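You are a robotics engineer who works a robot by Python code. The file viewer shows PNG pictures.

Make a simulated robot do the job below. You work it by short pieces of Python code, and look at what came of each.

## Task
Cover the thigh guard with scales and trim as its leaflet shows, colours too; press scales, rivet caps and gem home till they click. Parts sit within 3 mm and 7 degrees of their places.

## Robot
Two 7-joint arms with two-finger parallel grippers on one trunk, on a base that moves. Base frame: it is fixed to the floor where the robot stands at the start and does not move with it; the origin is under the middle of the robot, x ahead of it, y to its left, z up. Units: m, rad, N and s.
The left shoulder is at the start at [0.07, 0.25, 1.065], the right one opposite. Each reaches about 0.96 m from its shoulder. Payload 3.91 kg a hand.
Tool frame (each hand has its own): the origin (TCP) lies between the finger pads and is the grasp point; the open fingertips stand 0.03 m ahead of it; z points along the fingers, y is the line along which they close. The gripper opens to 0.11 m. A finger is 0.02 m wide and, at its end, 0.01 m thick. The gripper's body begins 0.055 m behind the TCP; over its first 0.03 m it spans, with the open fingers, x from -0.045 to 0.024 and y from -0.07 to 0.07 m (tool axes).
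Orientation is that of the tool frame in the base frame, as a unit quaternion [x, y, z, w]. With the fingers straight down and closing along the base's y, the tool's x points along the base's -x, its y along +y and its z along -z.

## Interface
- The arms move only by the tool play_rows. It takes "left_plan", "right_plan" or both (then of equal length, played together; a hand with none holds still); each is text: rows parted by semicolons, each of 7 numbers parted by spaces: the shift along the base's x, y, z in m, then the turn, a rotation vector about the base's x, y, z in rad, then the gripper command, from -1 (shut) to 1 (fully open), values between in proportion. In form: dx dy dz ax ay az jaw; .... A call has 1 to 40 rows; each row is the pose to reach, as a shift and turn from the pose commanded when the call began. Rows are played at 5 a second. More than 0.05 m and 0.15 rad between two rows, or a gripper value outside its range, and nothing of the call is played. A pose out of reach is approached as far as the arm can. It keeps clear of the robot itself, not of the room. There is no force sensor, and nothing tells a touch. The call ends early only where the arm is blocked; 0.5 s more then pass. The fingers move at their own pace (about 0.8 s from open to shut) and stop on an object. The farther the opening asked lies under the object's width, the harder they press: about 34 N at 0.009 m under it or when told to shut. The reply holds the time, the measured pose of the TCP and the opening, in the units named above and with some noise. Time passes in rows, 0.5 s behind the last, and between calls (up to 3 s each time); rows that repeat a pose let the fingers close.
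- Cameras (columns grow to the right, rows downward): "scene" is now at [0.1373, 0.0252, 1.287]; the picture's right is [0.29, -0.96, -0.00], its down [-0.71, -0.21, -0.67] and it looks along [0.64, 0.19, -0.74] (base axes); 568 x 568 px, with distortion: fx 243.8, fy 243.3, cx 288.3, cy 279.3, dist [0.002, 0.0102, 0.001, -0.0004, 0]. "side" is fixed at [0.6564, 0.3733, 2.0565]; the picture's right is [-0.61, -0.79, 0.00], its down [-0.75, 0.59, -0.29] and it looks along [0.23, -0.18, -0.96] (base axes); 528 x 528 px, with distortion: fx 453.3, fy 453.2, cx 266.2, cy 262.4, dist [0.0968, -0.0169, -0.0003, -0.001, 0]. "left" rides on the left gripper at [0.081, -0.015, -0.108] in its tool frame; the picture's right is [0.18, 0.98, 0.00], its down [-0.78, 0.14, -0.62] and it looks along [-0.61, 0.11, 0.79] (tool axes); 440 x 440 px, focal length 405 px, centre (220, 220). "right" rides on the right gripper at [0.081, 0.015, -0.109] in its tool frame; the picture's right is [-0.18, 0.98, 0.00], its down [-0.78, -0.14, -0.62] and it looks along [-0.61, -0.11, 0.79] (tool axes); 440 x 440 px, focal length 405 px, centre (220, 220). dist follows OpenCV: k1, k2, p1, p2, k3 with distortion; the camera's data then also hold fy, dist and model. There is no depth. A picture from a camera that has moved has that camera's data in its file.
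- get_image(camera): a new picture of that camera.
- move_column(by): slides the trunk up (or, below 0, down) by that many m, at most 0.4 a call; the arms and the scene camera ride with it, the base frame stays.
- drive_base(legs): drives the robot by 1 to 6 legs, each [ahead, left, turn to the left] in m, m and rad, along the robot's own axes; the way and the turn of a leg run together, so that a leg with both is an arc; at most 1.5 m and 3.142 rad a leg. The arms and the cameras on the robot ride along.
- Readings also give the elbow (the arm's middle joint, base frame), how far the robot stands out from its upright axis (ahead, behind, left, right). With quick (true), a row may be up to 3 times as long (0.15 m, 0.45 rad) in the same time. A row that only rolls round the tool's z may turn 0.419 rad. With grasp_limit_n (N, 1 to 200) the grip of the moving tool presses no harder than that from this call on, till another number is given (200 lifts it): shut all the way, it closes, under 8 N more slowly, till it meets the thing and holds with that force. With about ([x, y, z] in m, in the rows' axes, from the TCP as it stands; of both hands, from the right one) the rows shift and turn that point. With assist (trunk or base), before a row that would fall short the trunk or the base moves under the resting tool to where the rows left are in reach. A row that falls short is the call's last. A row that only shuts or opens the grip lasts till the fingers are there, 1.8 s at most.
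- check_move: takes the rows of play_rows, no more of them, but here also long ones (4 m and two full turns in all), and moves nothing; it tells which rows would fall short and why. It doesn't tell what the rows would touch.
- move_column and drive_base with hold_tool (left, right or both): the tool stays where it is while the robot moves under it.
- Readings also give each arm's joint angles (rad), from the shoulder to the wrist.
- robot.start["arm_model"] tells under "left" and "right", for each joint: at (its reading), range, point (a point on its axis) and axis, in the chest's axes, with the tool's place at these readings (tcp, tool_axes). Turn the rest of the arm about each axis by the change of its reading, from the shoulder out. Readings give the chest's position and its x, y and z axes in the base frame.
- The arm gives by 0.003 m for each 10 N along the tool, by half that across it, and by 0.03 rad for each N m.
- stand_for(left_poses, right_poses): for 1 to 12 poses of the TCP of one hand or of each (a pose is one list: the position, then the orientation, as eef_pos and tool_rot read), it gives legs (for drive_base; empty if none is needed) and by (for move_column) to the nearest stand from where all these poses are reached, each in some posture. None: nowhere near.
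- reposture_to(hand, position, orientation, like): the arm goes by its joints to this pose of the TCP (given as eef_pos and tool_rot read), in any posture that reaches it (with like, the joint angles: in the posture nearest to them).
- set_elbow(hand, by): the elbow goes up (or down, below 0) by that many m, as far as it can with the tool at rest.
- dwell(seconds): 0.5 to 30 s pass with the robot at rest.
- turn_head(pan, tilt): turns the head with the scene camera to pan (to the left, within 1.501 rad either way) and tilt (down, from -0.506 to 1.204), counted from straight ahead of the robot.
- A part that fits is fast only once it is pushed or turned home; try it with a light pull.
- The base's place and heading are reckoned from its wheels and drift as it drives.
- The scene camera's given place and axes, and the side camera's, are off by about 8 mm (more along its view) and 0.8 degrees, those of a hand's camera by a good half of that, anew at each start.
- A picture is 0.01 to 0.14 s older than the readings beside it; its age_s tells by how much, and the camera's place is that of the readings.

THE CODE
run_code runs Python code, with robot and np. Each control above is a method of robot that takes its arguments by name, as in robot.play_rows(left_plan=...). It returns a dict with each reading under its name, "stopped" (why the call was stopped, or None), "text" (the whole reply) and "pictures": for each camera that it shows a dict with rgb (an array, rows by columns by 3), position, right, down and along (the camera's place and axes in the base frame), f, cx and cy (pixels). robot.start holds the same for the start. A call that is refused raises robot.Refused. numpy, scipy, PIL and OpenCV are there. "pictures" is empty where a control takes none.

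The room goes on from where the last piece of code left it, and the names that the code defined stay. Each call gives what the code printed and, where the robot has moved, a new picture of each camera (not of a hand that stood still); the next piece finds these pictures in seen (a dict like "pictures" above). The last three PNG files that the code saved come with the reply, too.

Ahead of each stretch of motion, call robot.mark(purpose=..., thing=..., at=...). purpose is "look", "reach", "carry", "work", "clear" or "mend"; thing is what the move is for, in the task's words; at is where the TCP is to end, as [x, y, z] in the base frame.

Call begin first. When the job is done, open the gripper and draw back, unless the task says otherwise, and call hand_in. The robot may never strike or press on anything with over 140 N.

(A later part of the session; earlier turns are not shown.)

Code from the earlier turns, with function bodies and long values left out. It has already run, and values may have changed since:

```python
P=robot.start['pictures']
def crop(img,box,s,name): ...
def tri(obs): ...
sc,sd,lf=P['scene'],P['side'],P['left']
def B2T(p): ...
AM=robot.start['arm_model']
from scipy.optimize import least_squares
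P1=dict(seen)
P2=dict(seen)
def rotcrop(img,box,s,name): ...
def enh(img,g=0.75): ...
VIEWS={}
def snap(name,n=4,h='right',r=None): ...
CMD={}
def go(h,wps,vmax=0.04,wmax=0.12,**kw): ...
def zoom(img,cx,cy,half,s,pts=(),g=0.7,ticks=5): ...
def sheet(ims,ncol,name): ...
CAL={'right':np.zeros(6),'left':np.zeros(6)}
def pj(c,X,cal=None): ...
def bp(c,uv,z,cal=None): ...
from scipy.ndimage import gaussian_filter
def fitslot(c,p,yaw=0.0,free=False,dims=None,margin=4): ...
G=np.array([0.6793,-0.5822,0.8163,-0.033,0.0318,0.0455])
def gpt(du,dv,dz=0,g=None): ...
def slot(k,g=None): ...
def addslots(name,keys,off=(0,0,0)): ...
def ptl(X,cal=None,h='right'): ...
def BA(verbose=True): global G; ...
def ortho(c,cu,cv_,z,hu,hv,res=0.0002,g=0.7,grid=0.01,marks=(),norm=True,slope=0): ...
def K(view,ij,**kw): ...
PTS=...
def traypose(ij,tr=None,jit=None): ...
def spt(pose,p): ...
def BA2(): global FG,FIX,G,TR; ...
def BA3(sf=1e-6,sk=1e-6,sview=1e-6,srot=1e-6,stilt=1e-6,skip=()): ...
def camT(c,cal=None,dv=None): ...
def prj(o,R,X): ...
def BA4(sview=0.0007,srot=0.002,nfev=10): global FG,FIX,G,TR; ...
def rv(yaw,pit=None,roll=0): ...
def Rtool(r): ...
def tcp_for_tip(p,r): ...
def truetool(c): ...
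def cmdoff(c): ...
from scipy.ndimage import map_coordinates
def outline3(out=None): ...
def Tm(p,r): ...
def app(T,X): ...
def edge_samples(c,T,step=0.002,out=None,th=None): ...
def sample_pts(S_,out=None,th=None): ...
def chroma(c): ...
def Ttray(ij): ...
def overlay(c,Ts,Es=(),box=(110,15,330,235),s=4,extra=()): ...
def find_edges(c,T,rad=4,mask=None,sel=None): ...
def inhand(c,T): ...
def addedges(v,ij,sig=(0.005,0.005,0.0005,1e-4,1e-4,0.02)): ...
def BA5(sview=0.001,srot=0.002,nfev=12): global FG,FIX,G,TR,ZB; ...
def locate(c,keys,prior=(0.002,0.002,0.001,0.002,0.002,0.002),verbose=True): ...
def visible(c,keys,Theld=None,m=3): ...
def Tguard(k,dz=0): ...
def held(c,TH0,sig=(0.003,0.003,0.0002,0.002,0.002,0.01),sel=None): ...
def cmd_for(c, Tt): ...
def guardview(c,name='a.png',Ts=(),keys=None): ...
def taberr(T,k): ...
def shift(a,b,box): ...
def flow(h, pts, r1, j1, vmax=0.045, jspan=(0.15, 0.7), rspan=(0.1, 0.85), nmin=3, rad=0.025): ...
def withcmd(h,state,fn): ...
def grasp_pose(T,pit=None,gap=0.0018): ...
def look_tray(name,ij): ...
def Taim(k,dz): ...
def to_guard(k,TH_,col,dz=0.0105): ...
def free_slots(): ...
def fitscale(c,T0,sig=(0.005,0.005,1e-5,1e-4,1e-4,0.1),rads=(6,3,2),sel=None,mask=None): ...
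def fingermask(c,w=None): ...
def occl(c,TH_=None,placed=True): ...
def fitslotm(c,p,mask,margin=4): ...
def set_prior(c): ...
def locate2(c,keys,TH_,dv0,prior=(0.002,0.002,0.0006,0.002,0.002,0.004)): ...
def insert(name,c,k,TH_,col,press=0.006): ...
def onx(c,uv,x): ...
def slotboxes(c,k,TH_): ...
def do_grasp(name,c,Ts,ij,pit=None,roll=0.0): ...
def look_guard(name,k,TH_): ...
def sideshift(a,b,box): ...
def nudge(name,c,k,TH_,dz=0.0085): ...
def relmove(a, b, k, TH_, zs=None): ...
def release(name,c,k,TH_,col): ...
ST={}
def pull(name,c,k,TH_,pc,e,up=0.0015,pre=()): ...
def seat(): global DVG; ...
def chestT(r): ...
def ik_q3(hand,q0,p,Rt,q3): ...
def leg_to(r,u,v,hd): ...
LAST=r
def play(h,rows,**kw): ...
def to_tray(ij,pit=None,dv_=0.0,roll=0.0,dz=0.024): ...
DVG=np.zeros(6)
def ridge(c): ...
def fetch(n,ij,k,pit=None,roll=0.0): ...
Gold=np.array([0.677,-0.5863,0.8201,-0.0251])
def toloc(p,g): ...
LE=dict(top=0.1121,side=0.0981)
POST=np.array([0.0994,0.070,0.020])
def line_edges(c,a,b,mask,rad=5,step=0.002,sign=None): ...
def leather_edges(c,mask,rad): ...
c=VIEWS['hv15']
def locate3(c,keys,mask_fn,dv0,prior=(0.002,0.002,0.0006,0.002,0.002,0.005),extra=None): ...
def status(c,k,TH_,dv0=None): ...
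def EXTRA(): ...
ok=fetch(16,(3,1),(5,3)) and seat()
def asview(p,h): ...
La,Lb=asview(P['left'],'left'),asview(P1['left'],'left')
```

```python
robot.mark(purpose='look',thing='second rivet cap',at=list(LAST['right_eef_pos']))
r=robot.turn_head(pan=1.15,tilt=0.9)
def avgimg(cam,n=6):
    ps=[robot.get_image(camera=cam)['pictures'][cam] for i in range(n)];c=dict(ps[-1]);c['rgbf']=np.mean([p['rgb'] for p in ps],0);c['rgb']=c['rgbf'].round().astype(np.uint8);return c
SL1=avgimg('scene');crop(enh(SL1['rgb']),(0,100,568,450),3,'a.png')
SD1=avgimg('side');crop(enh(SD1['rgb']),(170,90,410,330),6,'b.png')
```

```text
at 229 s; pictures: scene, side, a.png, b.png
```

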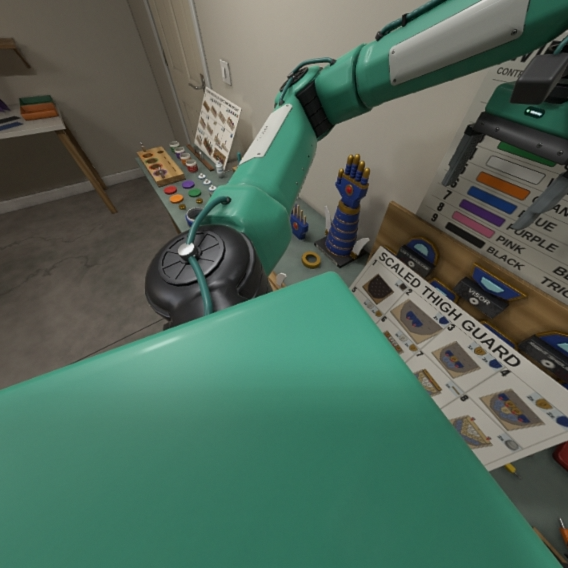

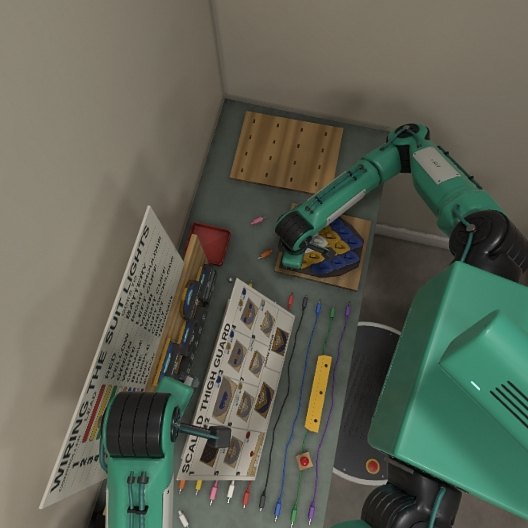

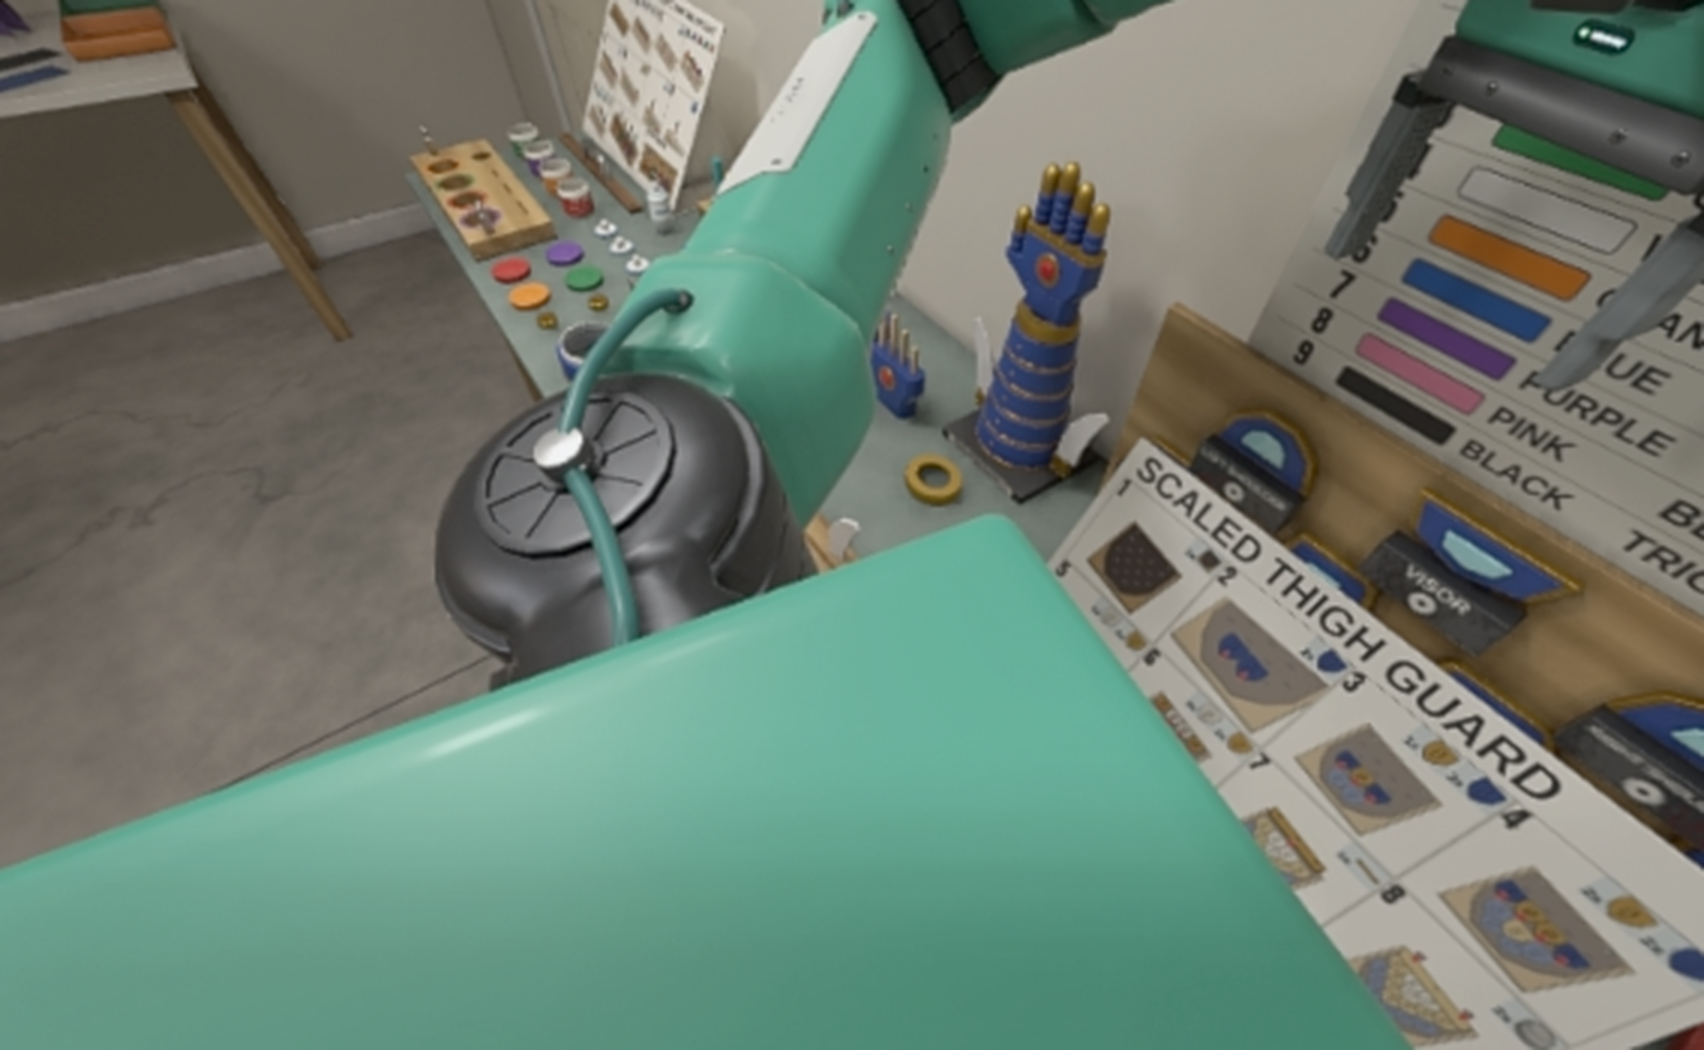

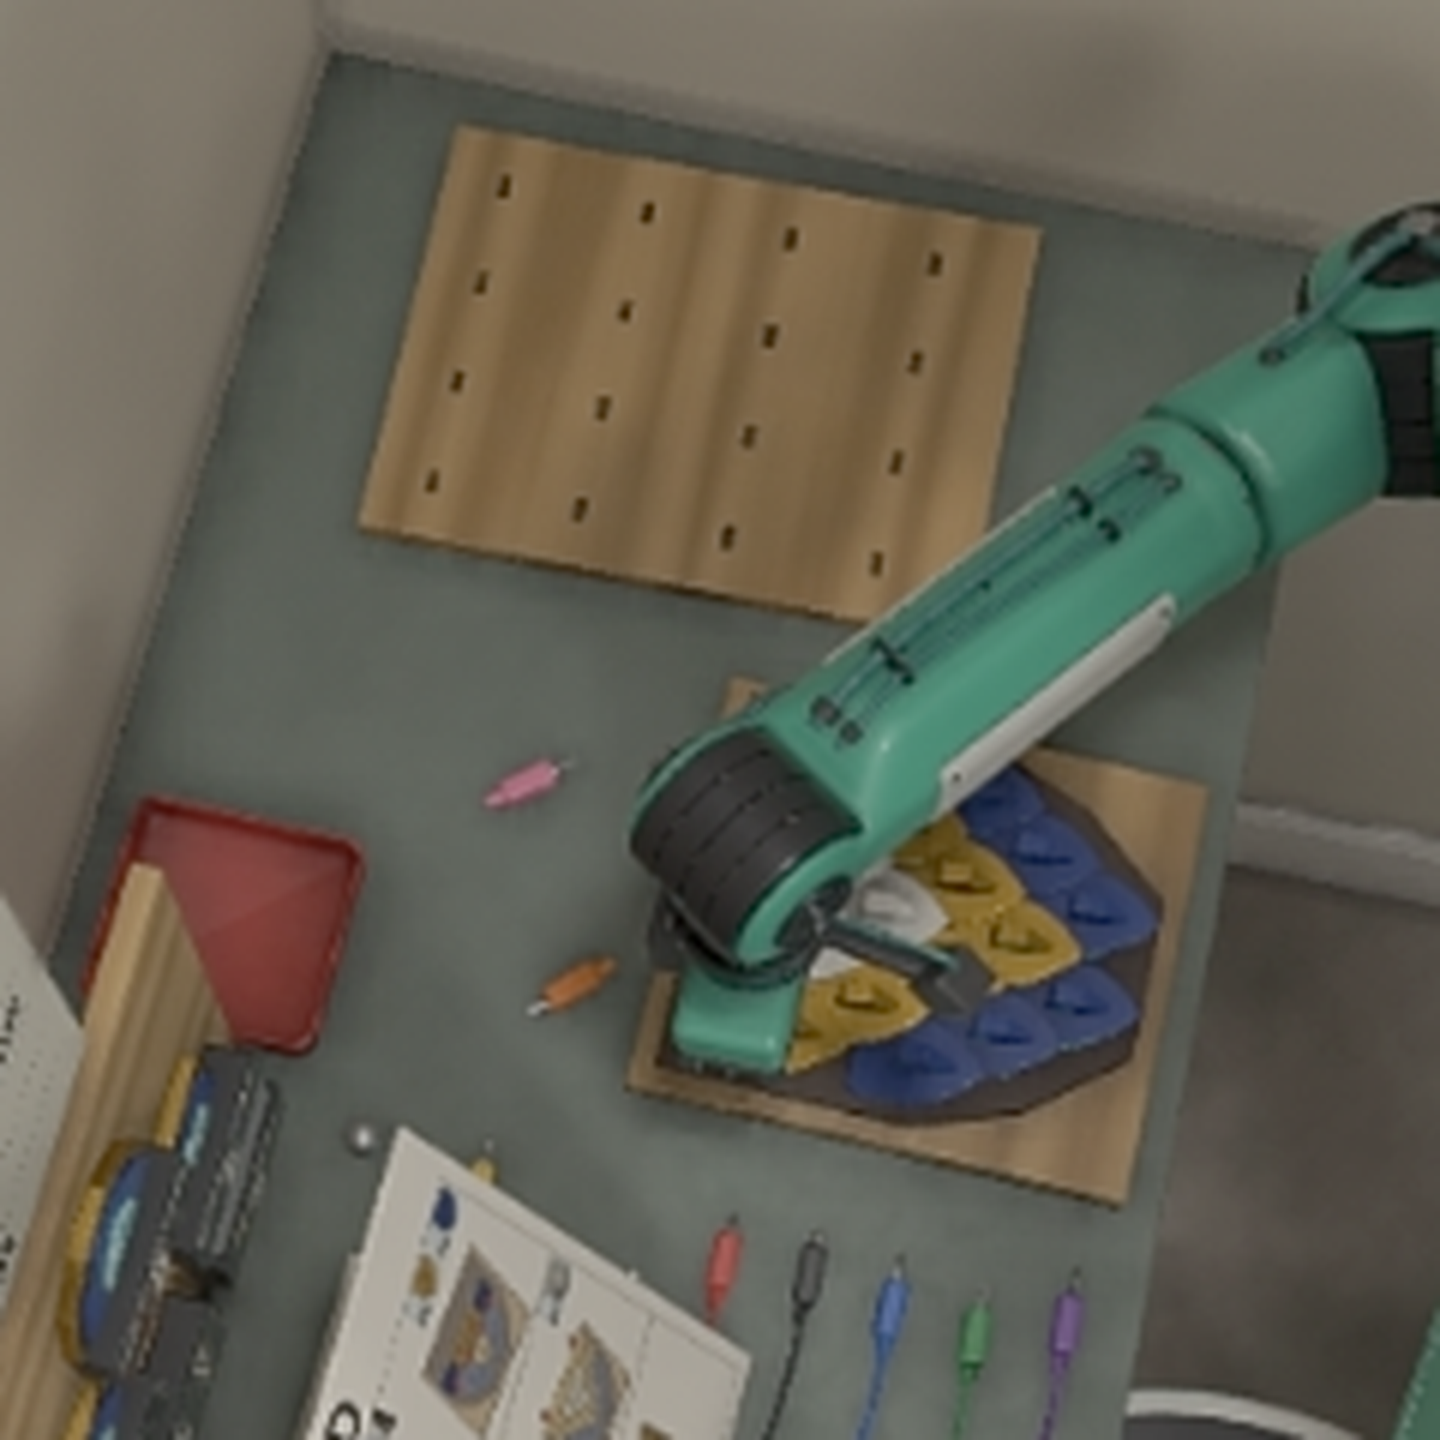

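```python
import glob,json
print(sorted(glob.glob('pics/*_left.png')))
crop(enh(SL1['rgb'],0.7),(125,120,375,300),6,'a.png')
crop(enh(P1['scene']['rgb'],0.55),(130,290,480,480),4.5,'b.png')
SLs=avgimg('left');rotcrop(enh(SLs['rgb'],0.6),(300,0,440,200),5,'c.png')
```

```text
['pics/000_left.png', 'pics/001_left.png', 'pics/004_left.png', 'pics/007_left.png', 'pics/011_left.png', 'pics/031_left.png', 'pics/039_left.png', 'pics/047_left.png', 'pics/058_left.png', 'pics/066_left.png', 'pics/074_left.png', 'pics/082_left.png', 'pics/089_left.png', 'pics/096_left.png', 'pics/103_left.png', 'pics/110_left.png', 'pics/118_left.png', 'pics/131_left.png', 'pics/142_left.png', 'pics/154_left.png', 'pics/167_left.png', 'pics/183_left.png', 'pics/189_left.png', 'pics/223_left.png', 'pics/234_left.png', 'pics/247_left.png', 'pics/259_left.png', 'pics/269_left.png', 'pics/270_left.png', 'pics/271_left.png', 'pics/272_left.png', 'pics/273_left.png', 'pics/307_left.png', 'pics/341_left.png', 'pics/393_left.png', 'pics/409_left.png', 'pics/446_left.png', 'pics/513_left.png', 'pics/580_left.png', 'pics/652_left.png', 'pics/686_left.png', 'pics/700_left.png']
at 229 s; pictures: a.png, b.png, c.png
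```

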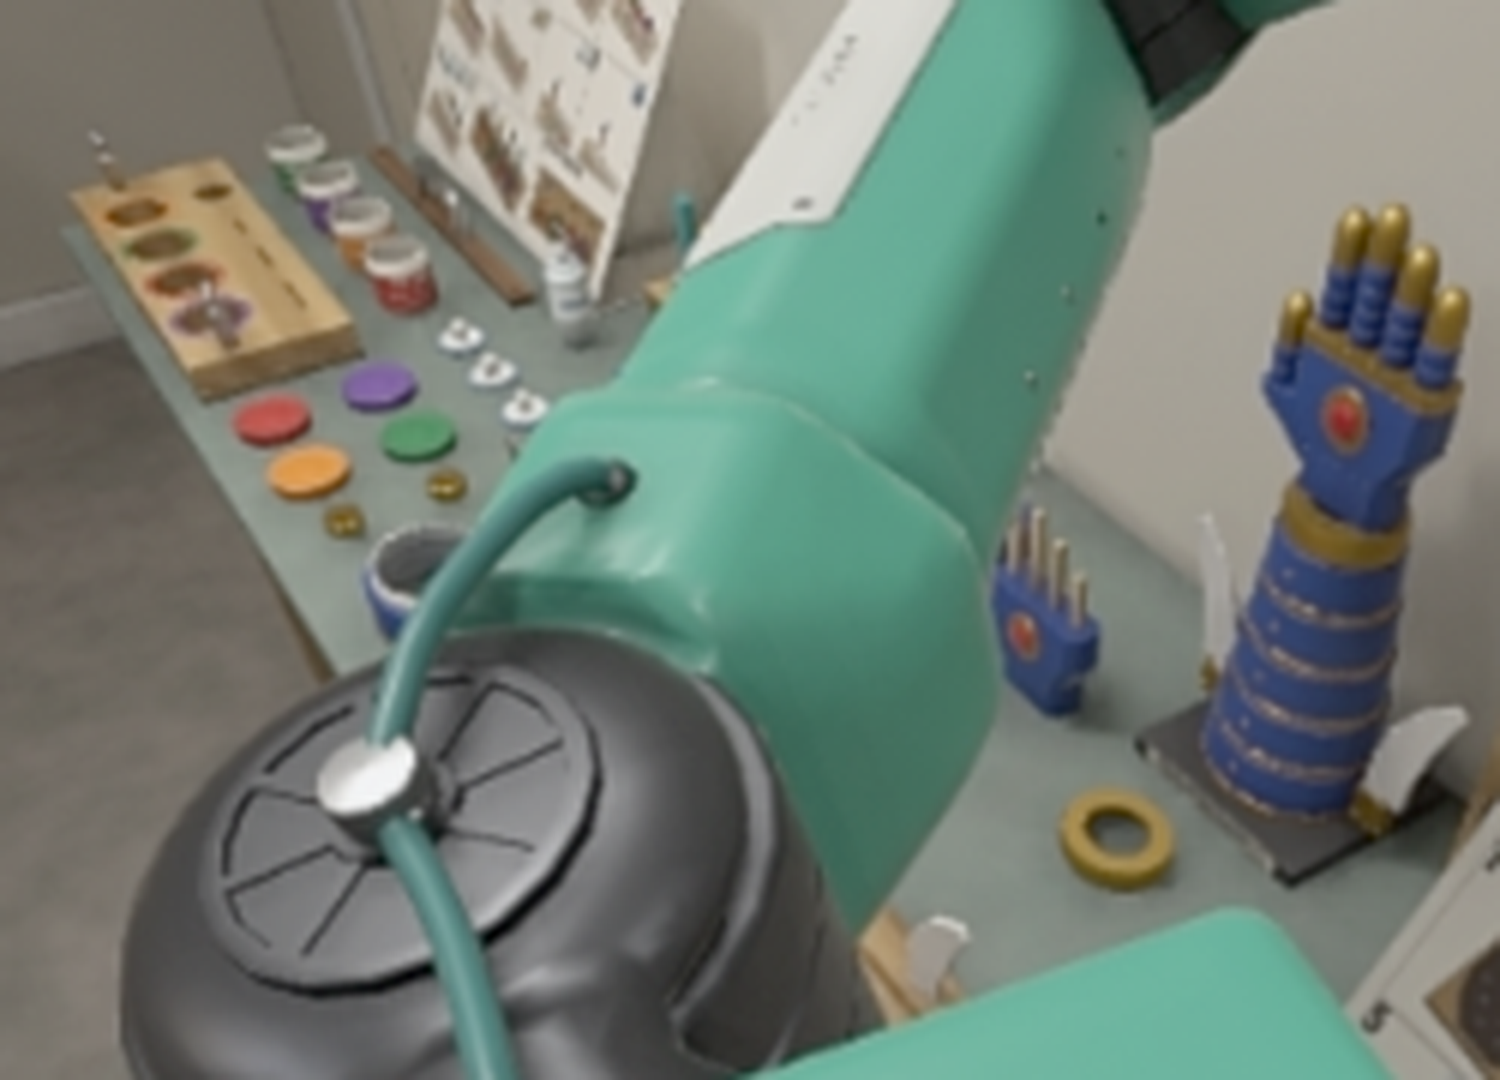

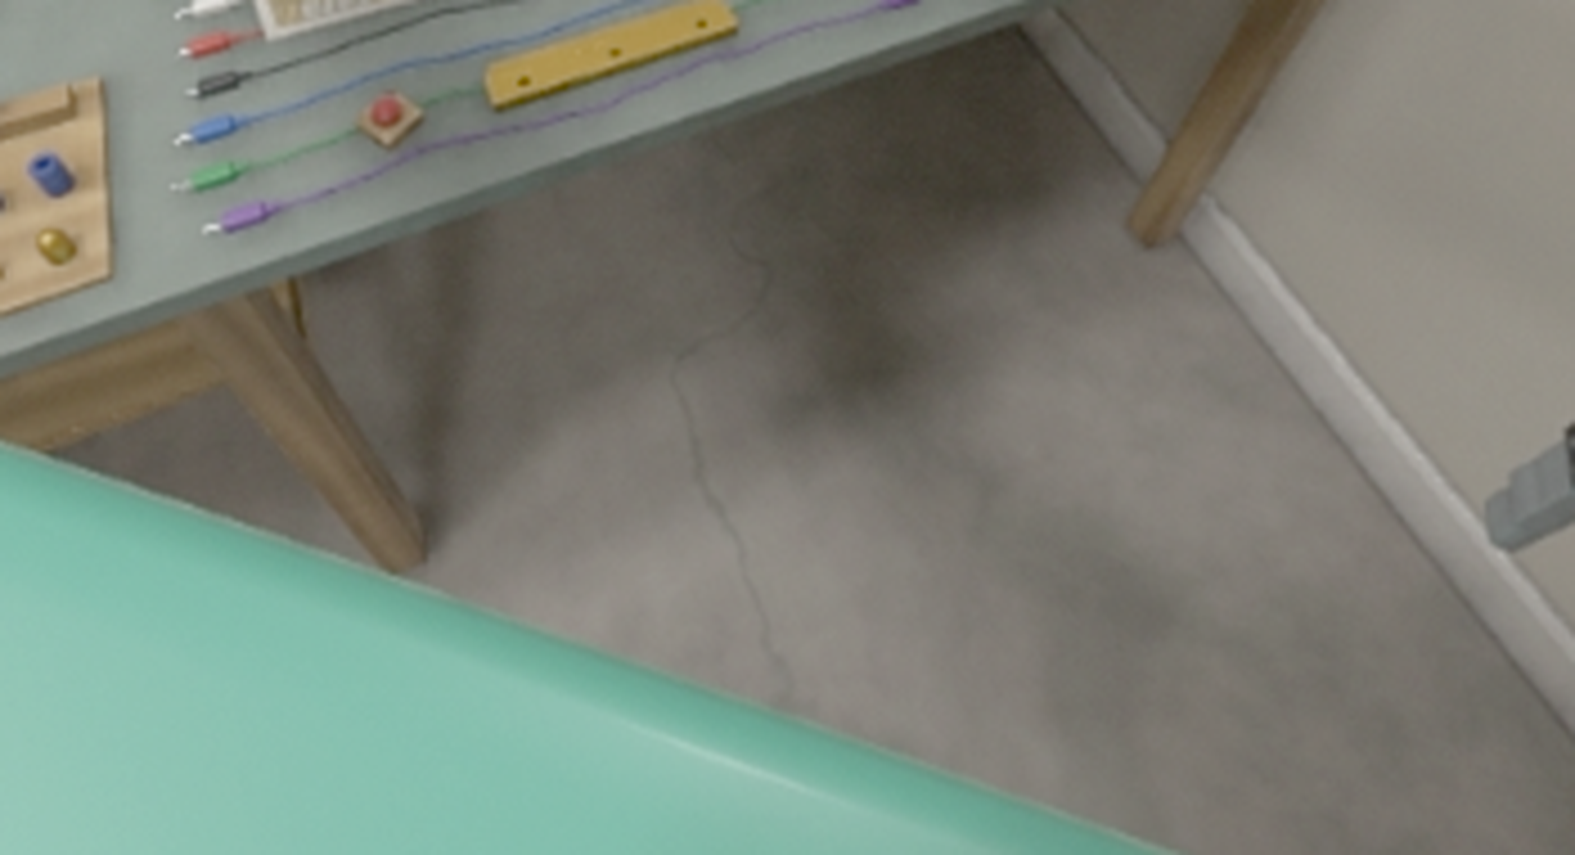

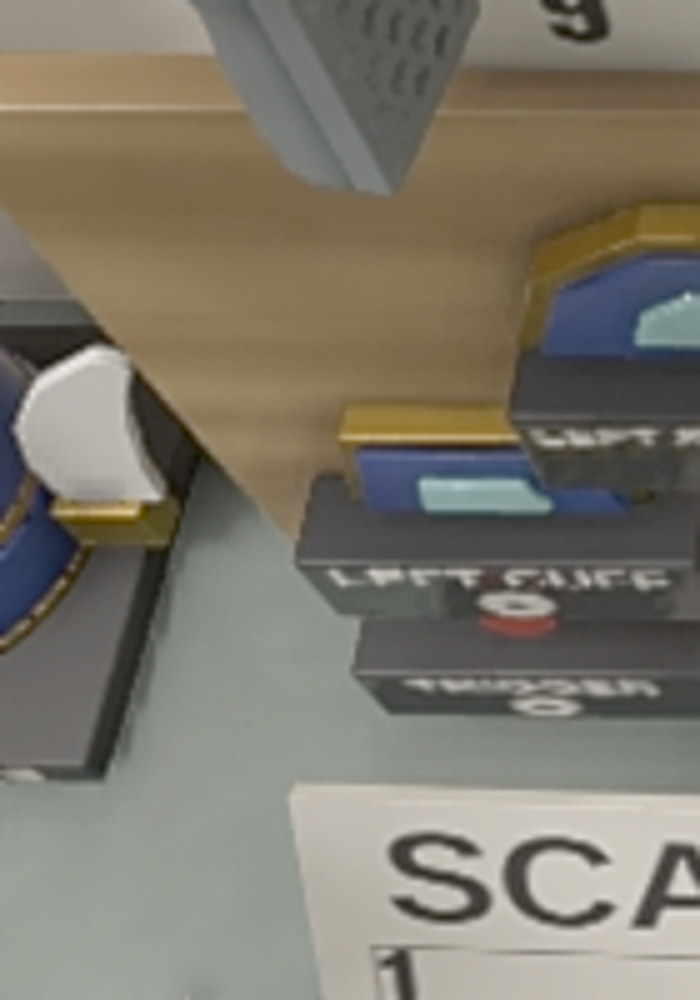

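```python
import inspect
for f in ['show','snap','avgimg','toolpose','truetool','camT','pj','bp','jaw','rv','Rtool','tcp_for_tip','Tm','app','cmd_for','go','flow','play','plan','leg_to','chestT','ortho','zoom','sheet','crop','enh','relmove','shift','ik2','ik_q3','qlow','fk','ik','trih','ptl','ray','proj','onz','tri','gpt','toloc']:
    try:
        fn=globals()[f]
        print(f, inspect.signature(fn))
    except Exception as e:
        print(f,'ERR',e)
print(CMD, CAL.keys())
from PIL import Image
s=robot.get_image(camera='side'); c=robot.get_image(camera='scene')
print(s.keys())
Image.fromarray(s['pictures']['side']['rgb']).resize((1056,1056),Image.LANCZOS).save('/tmp/a_side.png')
Image.fromarray(c['pictures']['scene']['rgb']).resize((1136,1136),Image.LANCZOS).save('/tmp/a_scene.png')
```

```text
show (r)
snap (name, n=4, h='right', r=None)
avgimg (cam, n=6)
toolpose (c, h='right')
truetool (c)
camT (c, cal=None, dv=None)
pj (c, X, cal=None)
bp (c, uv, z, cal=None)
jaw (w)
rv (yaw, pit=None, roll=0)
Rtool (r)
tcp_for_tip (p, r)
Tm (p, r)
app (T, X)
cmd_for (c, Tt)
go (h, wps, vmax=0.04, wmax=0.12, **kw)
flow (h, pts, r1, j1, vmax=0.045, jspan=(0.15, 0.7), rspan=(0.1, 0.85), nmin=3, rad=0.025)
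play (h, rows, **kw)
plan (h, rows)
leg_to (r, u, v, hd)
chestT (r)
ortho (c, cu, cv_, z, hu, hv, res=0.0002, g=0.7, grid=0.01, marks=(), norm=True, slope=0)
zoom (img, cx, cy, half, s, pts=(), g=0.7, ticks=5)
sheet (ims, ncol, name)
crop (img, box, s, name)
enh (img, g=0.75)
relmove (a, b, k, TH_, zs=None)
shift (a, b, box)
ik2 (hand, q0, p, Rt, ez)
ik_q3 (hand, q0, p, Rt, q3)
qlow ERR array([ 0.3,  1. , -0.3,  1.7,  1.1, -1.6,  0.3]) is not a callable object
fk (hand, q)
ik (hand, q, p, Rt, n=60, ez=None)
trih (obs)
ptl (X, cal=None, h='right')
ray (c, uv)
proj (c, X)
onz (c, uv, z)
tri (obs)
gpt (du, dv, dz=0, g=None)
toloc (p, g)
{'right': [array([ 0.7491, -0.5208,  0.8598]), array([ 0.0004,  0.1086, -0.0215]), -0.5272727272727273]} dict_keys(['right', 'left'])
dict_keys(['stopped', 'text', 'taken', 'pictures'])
at 229 s; pictures: a_side.png, a_scene.png
```

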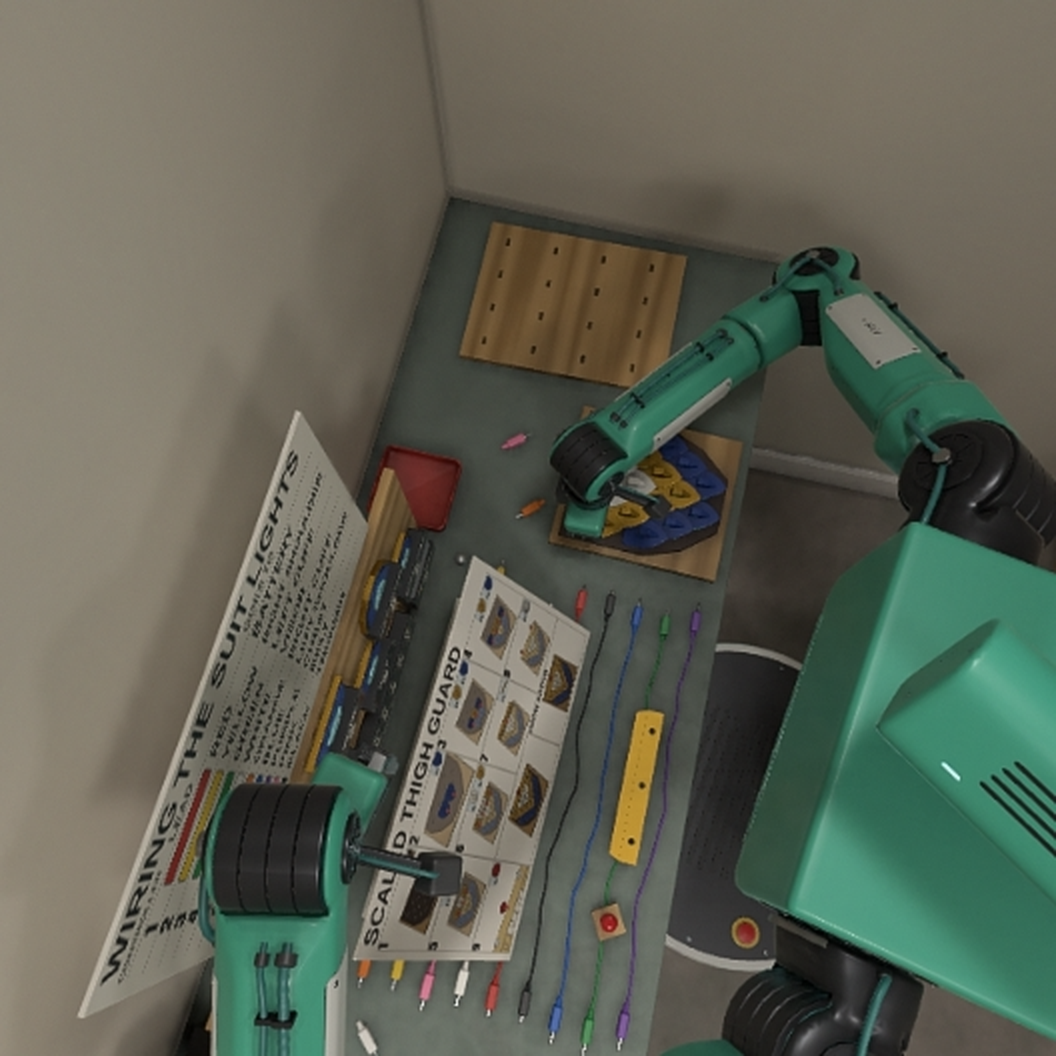

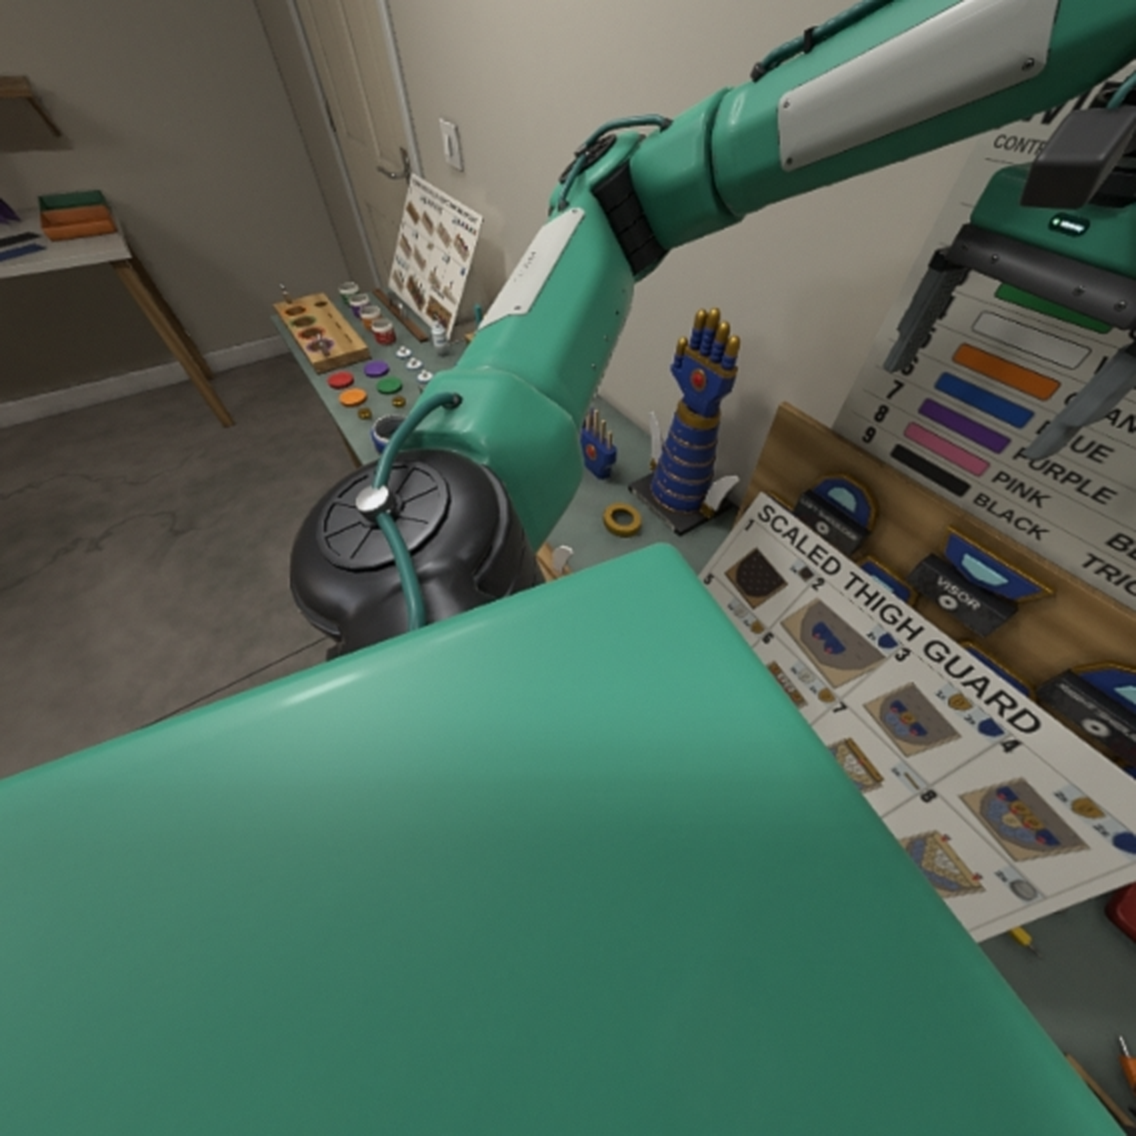

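```python
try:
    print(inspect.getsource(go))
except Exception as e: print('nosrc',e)
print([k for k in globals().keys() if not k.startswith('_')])
a=avgimg('side',10)
print(type(a))
```

```text
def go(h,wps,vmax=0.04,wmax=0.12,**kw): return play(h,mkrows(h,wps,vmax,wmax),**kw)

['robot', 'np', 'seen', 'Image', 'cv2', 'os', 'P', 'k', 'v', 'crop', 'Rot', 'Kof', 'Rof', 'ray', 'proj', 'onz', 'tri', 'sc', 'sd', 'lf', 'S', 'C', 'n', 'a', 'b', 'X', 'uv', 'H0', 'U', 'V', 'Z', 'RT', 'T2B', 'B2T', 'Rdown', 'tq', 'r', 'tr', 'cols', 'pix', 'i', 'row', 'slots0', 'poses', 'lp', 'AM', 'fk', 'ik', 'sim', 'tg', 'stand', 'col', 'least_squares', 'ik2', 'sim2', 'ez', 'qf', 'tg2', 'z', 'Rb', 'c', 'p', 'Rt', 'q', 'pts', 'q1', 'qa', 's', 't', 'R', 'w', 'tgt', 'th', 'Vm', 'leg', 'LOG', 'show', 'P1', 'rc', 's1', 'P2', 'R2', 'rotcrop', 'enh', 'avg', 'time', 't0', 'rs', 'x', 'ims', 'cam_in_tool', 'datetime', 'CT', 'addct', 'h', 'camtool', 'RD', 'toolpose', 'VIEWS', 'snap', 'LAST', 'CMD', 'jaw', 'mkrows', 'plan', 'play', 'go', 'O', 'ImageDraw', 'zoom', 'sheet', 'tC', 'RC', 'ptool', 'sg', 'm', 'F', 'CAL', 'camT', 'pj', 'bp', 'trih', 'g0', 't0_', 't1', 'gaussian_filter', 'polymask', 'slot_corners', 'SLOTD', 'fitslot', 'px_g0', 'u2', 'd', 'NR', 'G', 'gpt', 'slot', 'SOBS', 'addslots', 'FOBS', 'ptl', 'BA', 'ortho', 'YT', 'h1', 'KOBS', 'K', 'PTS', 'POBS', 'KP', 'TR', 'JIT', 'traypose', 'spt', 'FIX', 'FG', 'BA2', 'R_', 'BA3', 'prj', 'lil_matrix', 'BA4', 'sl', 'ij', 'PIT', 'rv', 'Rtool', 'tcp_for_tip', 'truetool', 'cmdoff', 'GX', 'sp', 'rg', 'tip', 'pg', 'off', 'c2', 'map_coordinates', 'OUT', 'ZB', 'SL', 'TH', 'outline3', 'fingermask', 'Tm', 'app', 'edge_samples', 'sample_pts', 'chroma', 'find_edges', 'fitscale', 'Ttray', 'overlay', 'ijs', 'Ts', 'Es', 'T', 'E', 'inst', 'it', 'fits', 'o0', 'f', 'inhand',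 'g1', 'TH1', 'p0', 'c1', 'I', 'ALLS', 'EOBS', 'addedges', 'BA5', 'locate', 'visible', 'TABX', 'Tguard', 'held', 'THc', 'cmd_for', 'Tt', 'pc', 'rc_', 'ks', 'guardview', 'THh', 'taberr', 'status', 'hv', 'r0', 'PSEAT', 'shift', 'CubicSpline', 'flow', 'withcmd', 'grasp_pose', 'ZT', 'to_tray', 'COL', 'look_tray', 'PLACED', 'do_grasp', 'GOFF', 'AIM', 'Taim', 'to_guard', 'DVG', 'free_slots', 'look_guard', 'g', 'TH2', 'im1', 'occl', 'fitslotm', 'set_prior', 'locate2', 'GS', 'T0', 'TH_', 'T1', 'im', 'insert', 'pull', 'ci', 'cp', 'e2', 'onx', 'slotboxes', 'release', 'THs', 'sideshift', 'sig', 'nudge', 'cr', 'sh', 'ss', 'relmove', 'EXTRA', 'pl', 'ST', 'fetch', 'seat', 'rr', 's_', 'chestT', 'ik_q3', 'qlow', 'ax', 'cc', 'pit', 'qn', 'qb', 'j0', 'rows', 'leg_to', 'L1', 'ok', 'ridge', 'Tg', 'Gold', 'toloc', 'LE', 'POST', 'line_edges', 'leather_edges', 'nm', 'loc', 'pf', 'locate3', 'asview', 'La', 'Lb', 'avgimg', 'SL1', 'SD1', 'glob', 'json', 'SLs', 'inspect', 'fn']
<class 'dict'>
at 229 s; pictures: none, as the robot has not moved
```

```python
sdv=avgimg('side',12)
im=np.clip(sdv['rgb'],0,255).astype(np.uint8)
def big(im,box,s,g=0.7):
    x0,y0,x1,y1=box
    sub=im[y0:y1,x0:x1].astype(float)
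    sub=(255*(sub/255)**g).astype(np.uint8)
    return Image.fromarray(sub).resize(((x1-x0)*s,(y1-y0)*s),Image.BICUBIC)
big(im,(170,200,330,340),7).save('/tmp/b1.png')
big(im,(140,380,360,528),5).save('/tmp/b2.png')
print(P.keys())
big(P['side']['rgb'],(0,0,528,528),2).save('/tmp/b3.png')
```

```text
dict_keys(['scene', 'right', 'left', 'side'])
at 229 s; pictures: b1.png, b2.png, b3.png
```

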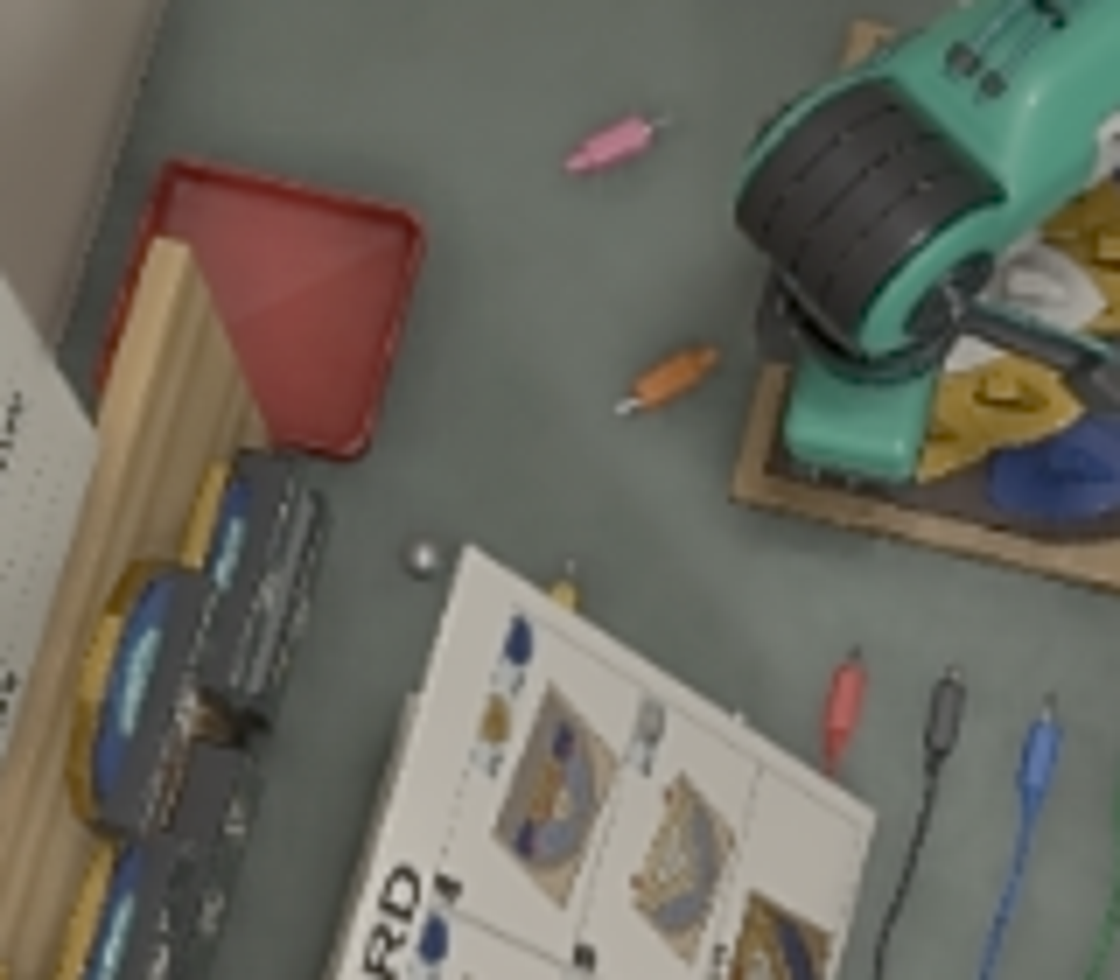

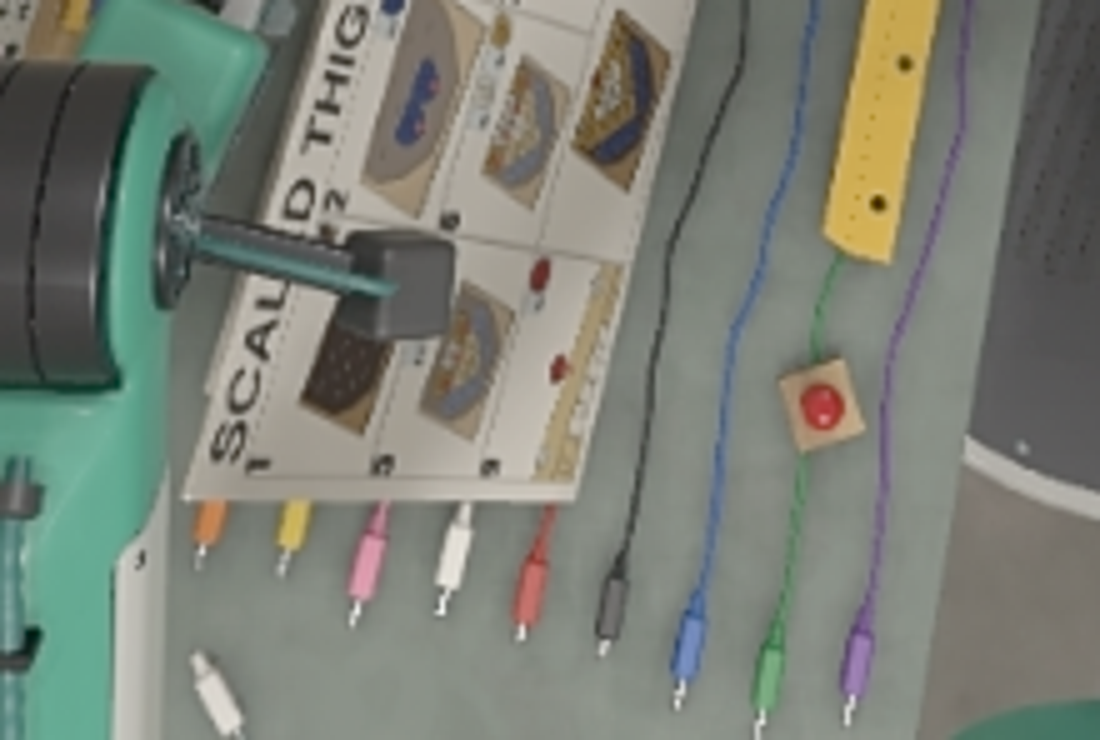

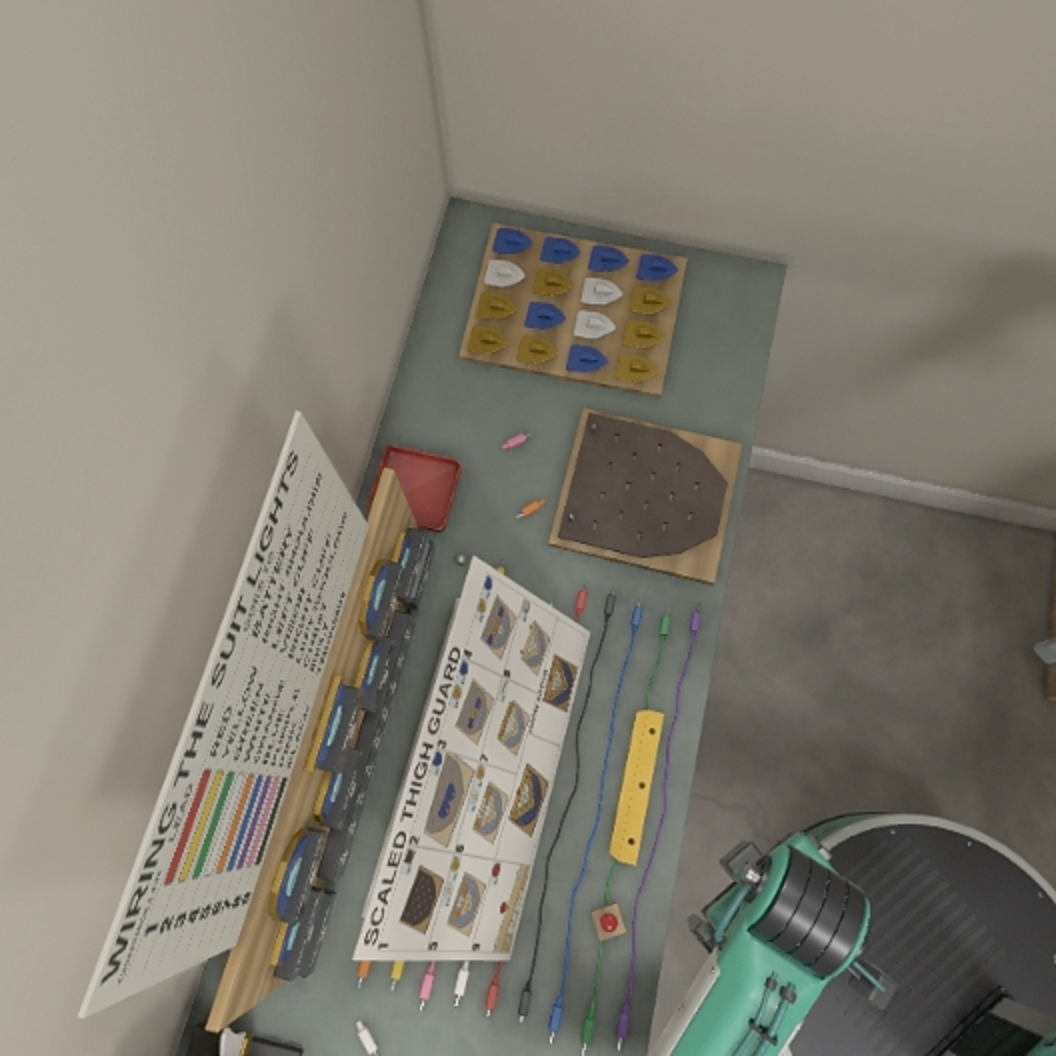

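```python
print(np.round(AM['right']['range'],2))
good=[]
for k,c in VIEWS.items():
    try:
        uv=pj(c,np.array([0.925,-0.435,0.805]))[0]
    except Exception as e:
        print(k,'err');continue
    if 0<uv[0]<440 and 0<uv[1]<440: good.append(k);print(k,np.round(uv),np.round(camT(c)[0],3))
print(len(VIEWS))
```

```text
[[-1.15  2.97]
 [-0.4   2.57]
 [-2.57  2.57]
 [ 0.03  2.51]
 [-2.86  2.86]
 [-2.01  2.01]
 [-3.    3.  ]]
g0 [414. 291.] [ 0.579 -0.575  1.085]
hv5 [417. 430.] [ 0.58  -0.528  0.994]
rel5 [420. 437.] [ 0.579 -0.528  0.986]
hv9 [383. 385.] [ 0.601 -0.506  0.992]
in9b [391. 406.] [ 0.601 -0.507  0.977]
pull9 [391. 404.] [ 0.601 -0.507  0.978]
rel9 [390. 400.] [ 0.601 -0.506  0.98 ]
hv12 [425. 379.] [ 0.644 -0.531  0.993]
in12b [432. 398.] [ 0.642 -0.532  0.982]
pull12 [435. 393.] [ 0.644 -0.534  0.984]
rel12 [434. 394.] [ 0.643 -0.534  0.985]
hv16 [393. 361.] [ 0.674 -0.512  0.992]
in16b [401. 375.] [ 0.676 -0.51   0.984]
pull16 [399. 375.] [ 0.675 -0.51   0.984]
rel16 [397. 371.] [ 0.673 -0.509  0.985]
110
at 229 s; pictures: none, as the robot has not moved
```

```python
c=snap('now17',8)
ims=[]
for k in ['g0','hv9','hv16','now17']:
    im=VIEWS[k]['rgbf'][::-1,::-1]
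    im=(255*np.clip(im/np.percentile(im,99.5),0,1)**0.65).astype(np.uint8)
    ims.append(Image.fromarray(im).resize((704,704),Image.BICUBIC))
sheet(ims,2,'/tmp/s.png')
sheet([zoom(VIEWS[k]['rgbf'],*pj(VIEWS[k],np.array([0.925,-0.435,0.805]))[0],36,9) for k in ['g0','hv9','hv16','now17']],2,'/tmp/z.png')
```

```text
now17 tool [ 0.748  -0.5208  0.8615] rot [-0.0005  0.1047 -0.0183] cmd-meas [ 1.1497  0.0472 -1.7094] [ 0.0008  0.0039 -0.0033]
at 229 s; pictures: s.png, z.png
```

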